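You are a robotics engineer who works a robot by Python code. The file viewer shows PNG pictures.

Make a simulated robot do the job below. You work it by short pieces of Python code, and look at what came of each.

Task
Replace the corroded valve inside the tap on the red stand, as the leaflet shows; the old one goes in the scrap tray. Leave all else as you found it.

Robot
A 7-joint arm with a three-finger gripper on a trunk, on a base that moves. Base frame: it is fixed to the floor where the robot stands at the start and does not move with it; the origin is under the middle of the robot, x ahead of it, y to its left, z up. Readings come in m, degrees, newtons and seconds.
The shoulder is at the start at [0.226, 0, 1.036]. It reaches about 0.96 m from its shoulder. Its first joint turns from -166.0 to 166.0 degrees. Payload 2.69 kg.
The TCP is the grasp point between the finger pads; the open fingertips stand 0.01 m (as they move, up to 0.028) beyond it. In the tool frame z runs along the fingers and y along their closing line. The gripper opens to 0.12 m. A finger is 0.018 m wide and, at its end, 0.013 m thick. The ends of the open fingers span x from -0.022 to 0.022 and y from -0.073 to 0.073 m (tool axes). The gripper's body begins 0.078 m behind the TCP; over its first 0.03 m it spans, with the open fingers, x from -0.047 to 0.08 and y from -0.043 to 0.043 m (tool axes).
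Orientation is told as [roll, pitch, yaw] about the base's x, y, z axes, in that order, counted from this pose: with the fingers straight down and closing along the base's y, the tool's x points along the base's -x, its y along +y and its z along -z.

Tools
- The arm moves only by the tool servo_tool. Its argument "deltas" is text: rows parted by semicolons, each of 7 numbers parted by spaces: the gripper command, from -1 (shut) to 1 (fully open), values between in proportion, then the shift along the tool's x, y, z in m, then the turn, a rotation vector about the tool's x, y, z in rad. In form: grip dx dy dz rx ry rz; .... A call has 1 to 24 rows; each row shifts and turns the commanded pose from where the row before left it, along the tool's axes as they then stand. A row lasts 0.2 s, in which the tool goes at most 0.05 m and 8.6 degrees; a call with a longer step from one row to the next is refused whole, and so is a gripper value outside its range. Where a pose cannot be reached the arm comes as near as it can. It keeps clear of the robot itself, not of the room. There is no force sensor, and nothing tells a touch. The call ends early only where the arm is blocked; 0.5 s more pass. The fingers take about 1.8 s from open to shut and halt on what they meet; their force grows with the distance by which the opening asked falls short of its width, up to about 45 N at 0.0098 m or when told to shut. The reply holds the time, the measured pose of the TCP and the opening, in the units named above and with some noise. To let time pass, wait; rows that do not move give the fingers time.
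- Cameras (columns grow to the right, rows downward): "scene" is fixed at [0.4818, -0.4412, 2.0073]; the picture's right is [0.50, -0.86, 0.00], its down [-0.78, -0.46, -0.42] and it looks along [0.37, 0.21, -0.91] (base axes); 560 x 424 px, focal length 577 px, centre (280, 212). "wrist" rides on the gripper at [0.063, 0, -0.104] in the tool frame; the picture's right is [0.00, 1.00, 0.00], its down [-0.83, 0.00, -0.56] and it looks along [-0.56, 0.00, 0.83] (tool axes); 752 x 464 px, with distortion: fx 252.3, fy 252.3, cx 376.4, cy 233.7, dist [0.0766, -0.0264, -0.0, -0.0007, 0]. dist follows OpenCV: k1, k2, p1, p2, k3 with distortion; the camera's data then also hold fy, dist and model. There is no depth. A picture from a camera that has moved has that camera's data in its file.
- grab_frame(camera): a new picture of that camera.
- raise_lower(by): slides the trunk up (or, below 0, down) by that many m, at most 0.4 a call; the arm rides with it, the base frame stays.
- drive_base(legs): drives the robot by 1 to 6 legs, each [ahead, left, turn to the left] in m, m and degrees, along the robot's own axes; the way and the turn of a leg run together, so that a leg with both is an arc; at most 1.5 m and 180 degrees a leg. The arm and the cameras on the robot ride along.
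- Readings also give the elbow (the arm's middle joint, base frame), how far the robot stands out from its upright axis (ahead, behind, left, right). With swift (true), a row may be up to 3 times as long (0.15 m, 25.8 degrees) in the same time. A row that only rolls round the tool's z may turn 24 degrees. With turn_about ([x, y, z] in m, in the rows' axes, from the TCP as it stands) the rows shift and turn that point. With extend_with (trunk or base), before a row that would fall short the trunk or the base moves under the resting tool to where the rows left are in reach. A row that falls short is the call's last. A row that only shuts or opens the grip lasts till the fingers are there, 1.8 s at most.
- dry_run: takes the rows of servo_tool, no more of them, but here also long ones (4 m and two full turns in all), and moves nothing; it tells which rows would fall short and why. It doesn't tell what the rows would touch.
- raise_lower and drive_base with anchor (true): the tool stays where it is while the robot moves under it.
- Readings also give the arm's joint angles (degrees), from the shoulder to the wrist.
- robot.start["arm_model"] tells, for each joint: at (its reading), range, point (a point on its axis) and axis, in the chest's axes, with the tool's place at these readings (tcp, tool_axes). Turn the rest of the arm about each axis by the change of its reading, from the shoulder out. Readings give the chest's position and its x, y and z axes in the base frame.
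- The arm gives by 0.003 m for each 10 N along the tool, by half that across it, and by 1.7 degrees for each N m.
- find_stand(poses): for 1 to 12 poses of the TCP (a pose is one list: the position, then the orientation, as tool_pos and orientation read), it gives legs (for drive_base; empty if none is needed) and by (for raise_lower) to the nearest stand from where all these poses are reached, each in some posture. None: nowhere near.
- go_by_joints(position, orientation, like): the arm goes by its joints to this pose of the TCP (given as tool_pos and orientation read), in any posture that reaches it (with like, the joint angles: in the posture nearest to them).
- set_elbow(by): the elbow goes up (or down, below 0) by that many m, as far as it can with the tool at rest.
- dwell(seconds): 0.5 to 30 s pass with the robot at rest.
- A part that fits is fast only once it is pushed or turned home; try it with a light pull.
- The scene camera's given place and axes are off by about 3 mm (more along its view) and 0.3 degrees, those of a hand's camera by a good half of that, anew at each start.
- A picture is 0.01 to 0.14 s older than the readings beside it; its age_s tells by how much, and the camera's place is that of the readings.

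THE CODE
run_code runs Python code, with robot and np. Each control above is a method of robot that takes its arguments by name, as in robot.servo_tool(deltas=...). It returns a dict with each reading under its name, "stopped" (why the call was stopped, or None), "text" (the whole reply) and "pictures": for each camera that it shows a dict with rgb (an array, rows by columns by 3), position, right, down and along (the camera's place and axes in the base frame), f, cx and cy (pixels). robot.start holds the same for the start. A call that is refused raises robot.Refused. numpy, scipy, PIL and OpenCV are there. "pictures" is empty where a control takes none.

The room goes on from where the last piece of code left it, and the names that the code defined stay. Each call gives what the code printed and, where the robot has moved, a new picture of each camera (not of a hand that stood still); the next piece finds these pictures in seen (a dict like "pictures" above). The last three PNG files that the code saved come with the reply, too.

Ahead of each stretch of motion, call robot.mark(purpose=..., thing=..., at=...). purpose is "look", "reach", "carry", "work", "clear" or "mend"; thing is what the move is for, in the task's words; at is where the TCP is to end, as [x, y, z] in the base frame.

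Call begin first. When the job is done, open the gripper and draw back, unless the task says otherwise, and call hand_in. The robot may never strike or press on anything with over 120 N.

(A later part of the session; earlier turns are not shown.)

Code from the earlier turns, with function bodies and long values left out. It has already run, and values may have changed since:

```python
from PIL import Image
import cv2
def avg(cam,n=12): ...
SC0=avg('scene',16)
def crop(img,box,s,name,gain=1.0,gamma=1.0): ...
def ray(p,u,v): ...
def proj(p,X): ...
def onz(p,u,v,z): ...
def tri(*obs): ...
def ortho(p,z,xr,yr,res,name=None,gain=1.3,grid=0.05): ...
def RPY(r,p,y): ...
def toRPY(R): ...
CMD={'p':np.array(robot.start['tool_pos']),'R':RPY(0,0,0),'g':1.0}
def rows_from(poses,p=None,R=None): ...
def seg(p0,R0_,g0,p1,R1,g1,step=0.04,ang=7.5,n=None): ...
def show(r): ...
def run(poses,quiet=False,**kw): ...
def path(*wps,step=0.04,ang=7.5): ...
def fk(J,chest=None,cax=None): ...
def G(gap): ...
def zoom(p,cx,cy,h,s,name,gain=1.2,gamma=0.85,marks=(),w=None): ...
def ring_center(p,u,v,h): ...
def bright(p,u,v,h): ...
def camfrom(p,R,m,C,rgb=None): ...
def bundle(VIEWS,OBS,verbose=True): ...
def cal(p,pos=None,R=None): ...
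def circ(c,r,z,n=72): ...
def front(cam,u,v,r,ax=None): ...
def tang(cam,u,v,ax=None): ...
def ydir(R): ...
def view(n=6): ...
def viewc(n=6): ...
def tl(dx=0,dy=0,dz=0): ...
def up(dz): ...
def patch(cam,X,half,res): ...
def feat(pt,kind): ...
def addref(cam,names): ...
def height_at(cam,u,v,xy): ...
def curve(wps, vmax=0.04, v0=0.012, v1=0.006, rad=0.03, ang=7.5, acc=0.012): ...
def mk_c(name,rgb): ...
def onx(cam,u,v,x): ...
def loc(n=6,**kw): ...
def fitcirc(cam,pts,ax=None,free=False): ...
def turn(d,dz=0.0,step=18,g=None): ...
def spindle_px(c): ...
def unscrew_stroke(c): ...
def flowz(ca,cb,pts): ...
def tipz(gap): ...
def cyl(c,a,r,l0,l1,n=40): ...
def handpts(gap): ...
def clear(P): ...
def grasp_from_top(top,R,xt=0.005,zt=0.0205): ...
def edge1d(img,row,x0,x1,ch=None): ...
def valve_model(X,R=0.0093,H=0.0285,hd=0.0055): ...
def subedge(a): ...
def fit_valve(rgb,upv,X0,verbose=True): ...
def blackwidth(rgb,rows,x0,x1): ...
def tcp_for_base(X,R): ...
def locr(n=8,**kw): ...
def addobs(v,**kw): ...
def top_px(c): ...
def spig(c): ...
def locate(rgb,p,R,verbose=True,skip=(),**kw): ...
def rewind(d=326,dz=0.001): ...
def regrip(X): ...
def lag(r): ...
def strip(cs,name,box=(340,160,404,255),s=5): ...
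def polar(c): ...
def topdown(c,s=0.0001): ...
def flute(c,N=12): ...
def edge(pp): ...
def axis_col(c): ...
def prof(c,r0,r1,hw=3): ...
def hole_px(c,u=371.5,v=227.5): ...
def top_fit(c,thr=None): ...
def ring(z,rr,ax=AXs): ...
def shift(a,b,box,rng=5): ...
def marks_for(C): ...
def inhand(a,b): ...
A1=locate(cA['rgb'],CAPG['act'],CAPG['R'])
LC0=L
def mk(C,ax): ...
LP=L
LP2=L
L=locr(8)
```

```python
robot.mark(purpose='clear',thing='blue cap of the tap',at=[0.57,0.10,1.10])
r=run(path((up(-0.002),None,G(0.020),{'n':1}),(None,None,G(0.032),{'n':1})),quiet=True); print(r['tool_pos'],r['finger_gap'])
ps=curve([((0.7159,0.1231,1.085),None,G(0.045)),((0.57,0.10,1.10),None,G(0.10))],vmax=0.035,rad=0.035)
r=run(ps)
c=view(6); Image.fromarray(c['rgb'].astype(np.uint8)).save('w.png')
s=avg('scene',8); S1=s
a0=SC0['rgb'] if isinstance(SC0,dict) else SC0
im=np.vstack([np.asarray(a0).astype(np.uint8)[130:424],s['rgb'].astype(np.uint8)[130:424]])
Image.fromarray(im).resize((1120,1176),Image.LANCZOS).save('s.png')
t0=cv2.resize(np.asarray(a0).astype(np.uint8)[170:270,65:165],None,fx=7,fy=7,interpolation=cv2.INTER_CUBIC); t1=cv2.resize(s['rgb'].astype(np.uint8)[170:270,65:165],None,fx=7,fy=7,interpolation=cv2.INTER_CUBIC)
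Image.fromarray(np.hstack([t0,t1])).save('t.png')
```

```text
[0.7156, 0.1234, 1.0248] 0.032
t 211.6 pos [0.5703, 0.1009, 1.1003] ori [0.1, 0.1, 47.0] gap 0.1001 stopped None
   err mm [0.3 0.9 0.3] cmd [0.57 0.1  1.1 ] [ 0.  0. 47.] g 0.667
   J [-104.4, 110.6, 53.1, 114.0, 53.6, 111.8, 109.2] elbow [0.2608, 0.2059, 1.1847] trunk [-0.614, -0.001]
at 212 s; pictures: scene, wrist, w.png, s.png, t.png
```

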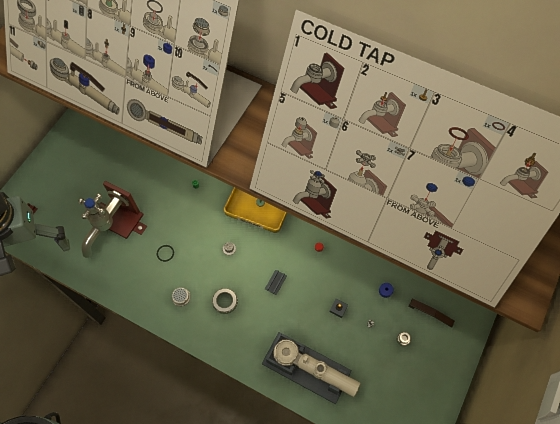

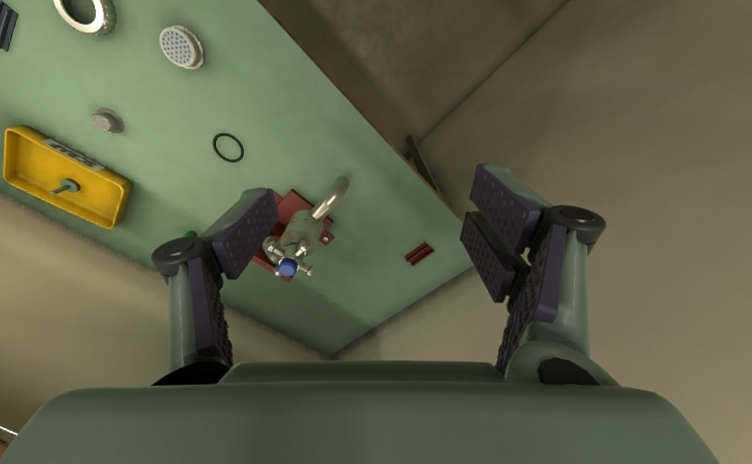

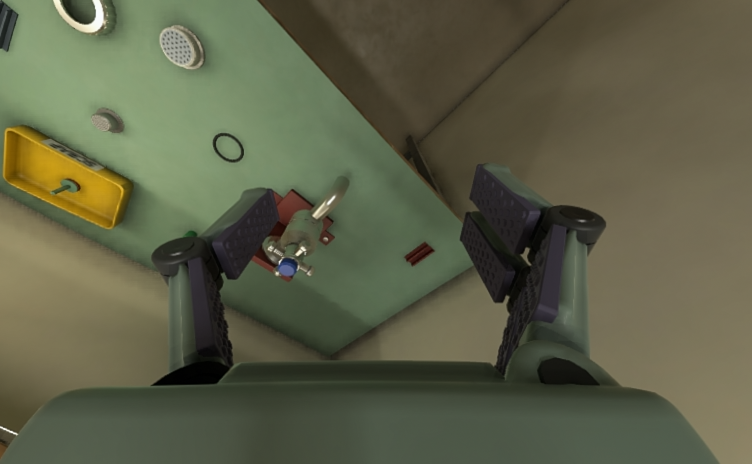

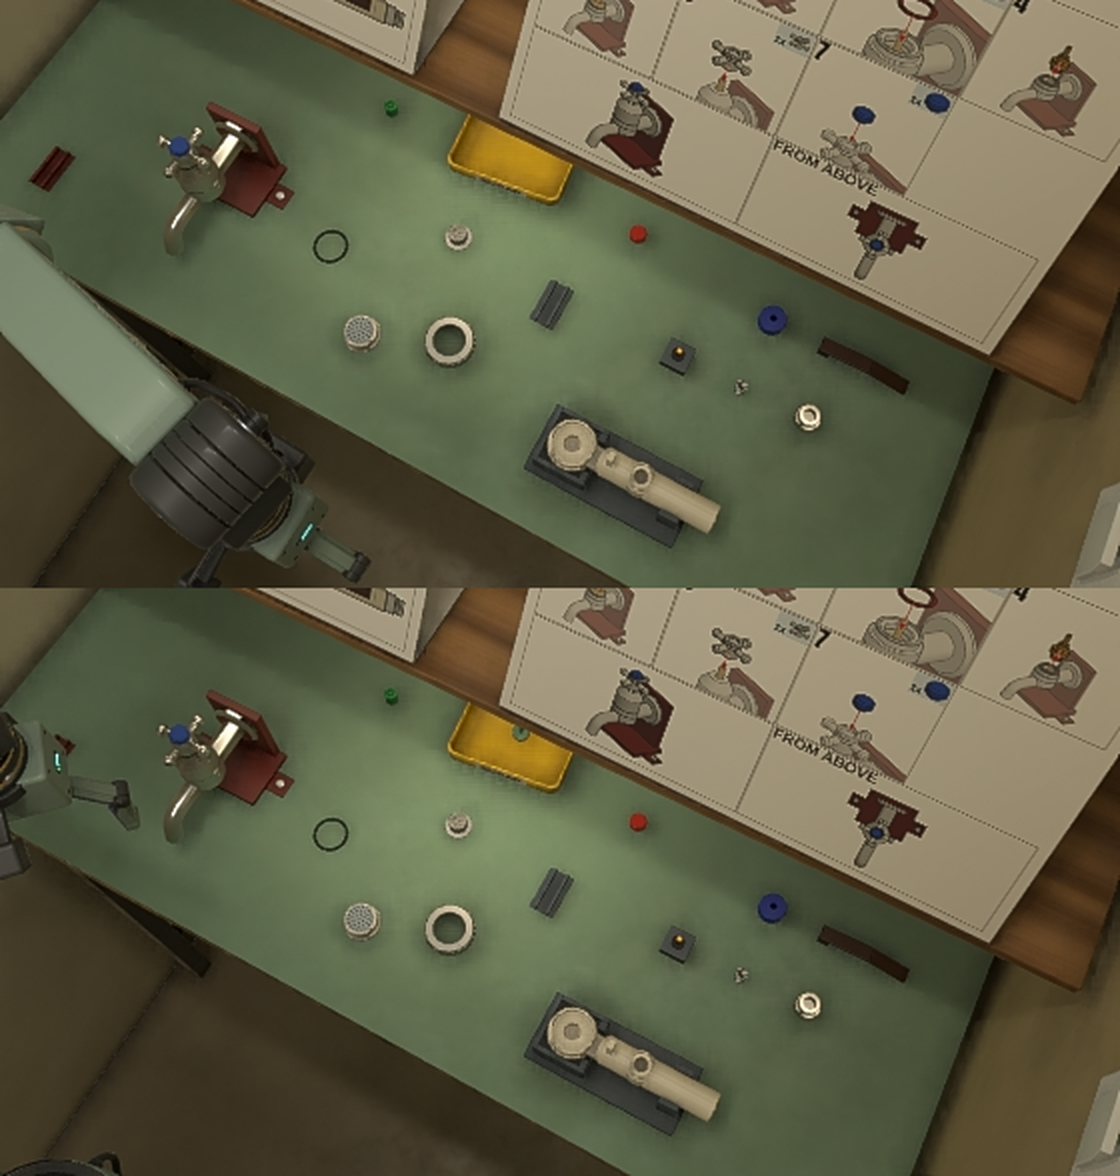

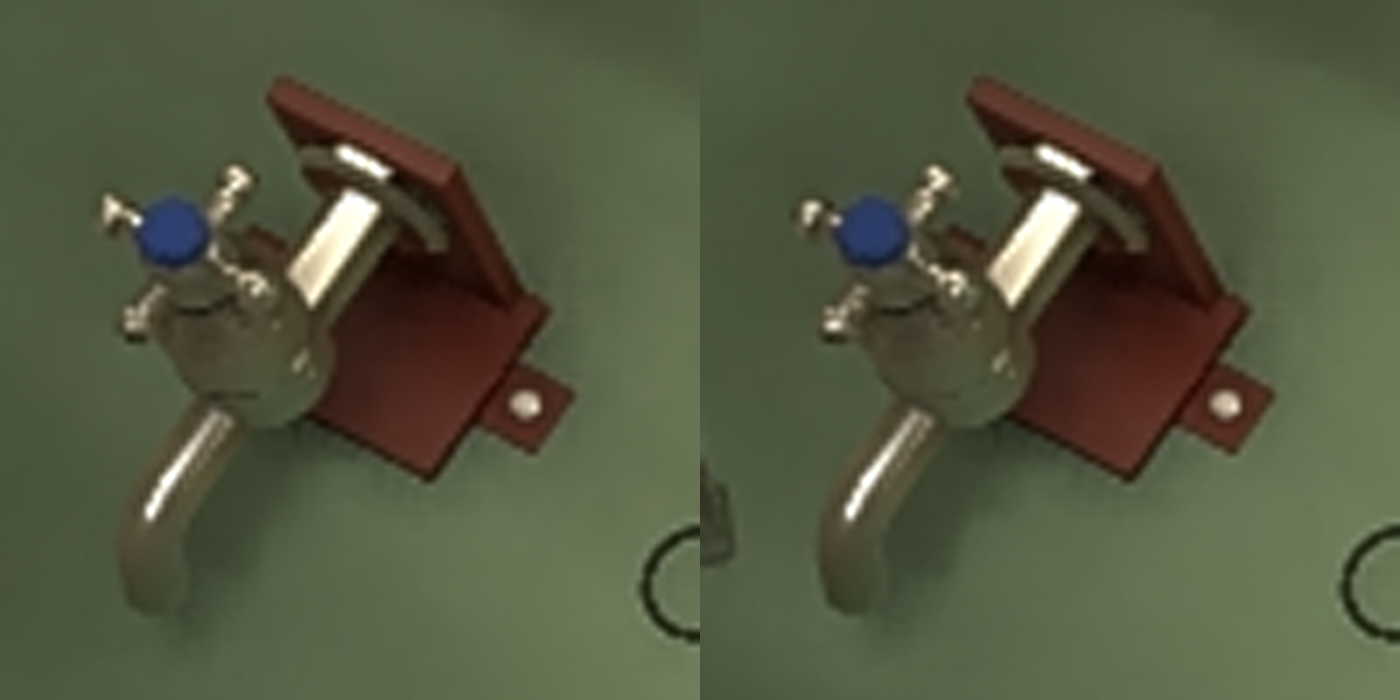

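```python
A=np.asarray(a0).astype(np.float32); B=S1['rgb'].astype(np.float32)
B*=np.median(A[250:330,200:480])/np.median(B[250:330,200:480])
D=np.abs(cv2.GaussianBlur(A,(0,0),0.8)-cv2.GaussianBlur(B,(0,0),0.8)).max(2)
Image.fromarray(np.clip(D*5,0,255).astype(np.uint8)).resize((1120,848),Image.NEAREST).save('d.png')
zoom(c,70,180,55,7,'z.png',w=75,gain=1.1,gamma=0.9)
print(onz(c,419,253,0.855), onz(LC0,509,213,0.855), onz(A1,511,217,0.855))
```

```text
z.png origin -5 125 scale 7
[0.6565 0.3083 0.855 ] [0.6587 0.3071 0.855 ] [0.6581 0.3066 0.855 ]
at 212 s; pictures: d.png, z.png
```

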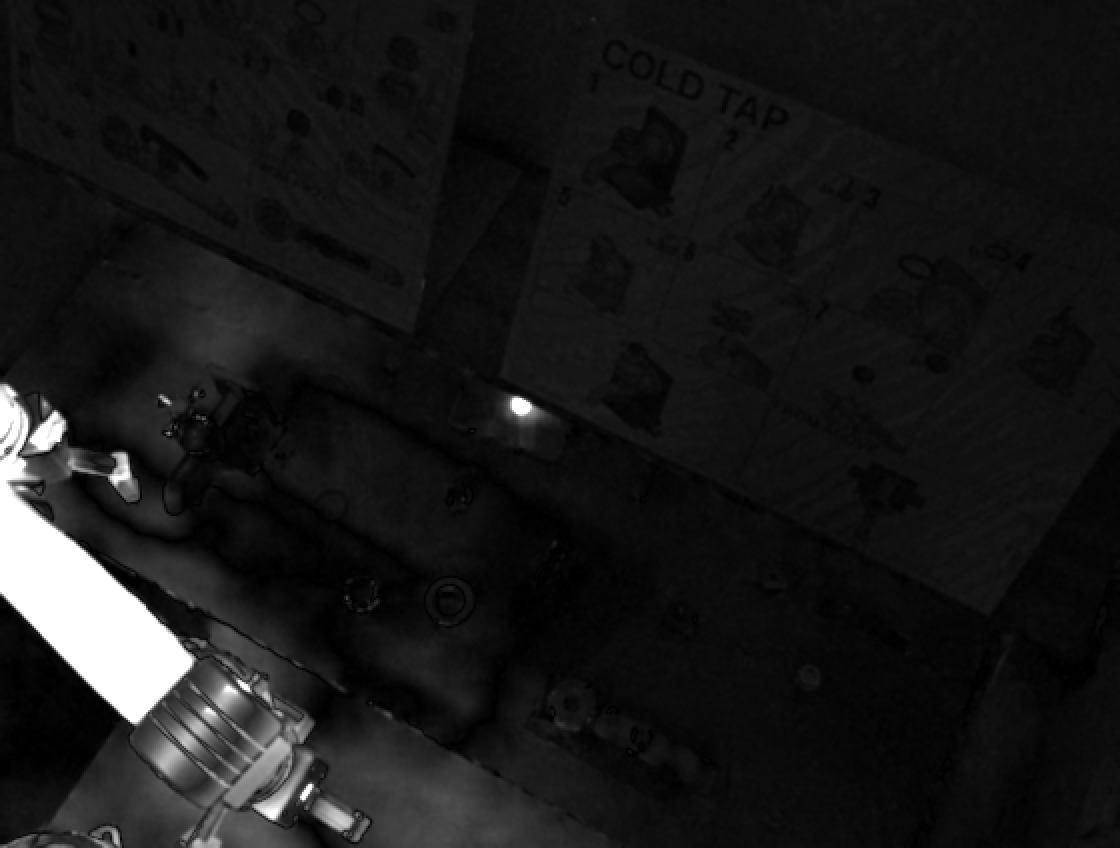

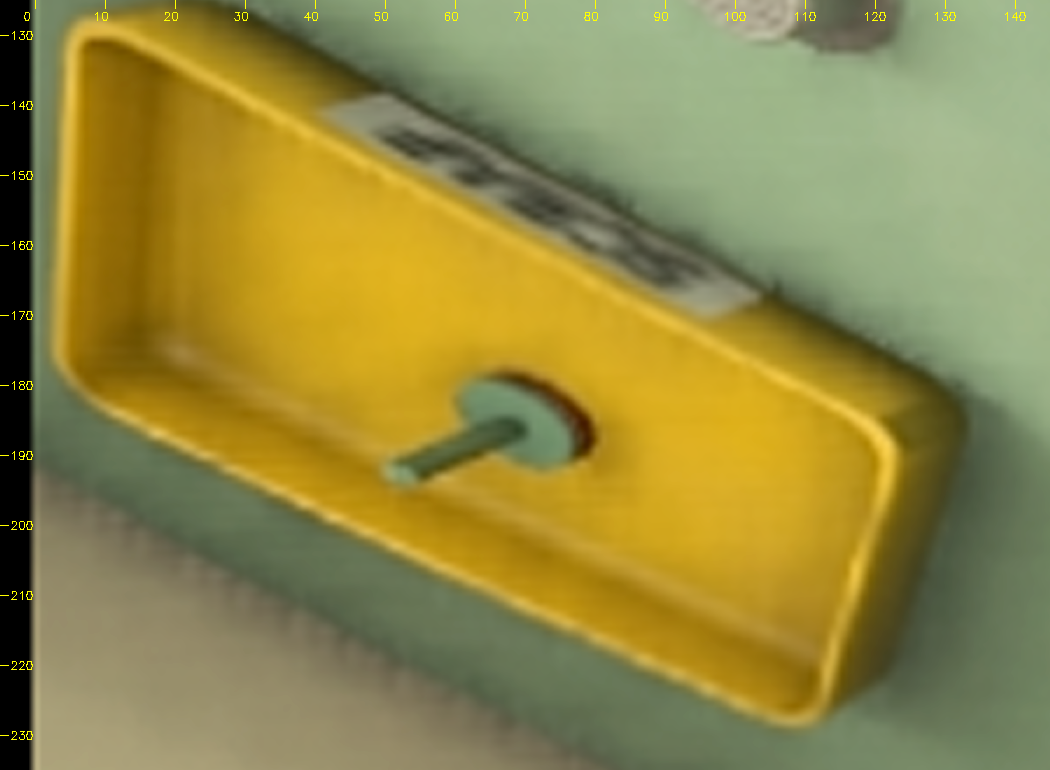

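Request:
hand_in()

```text
Handed in.
```

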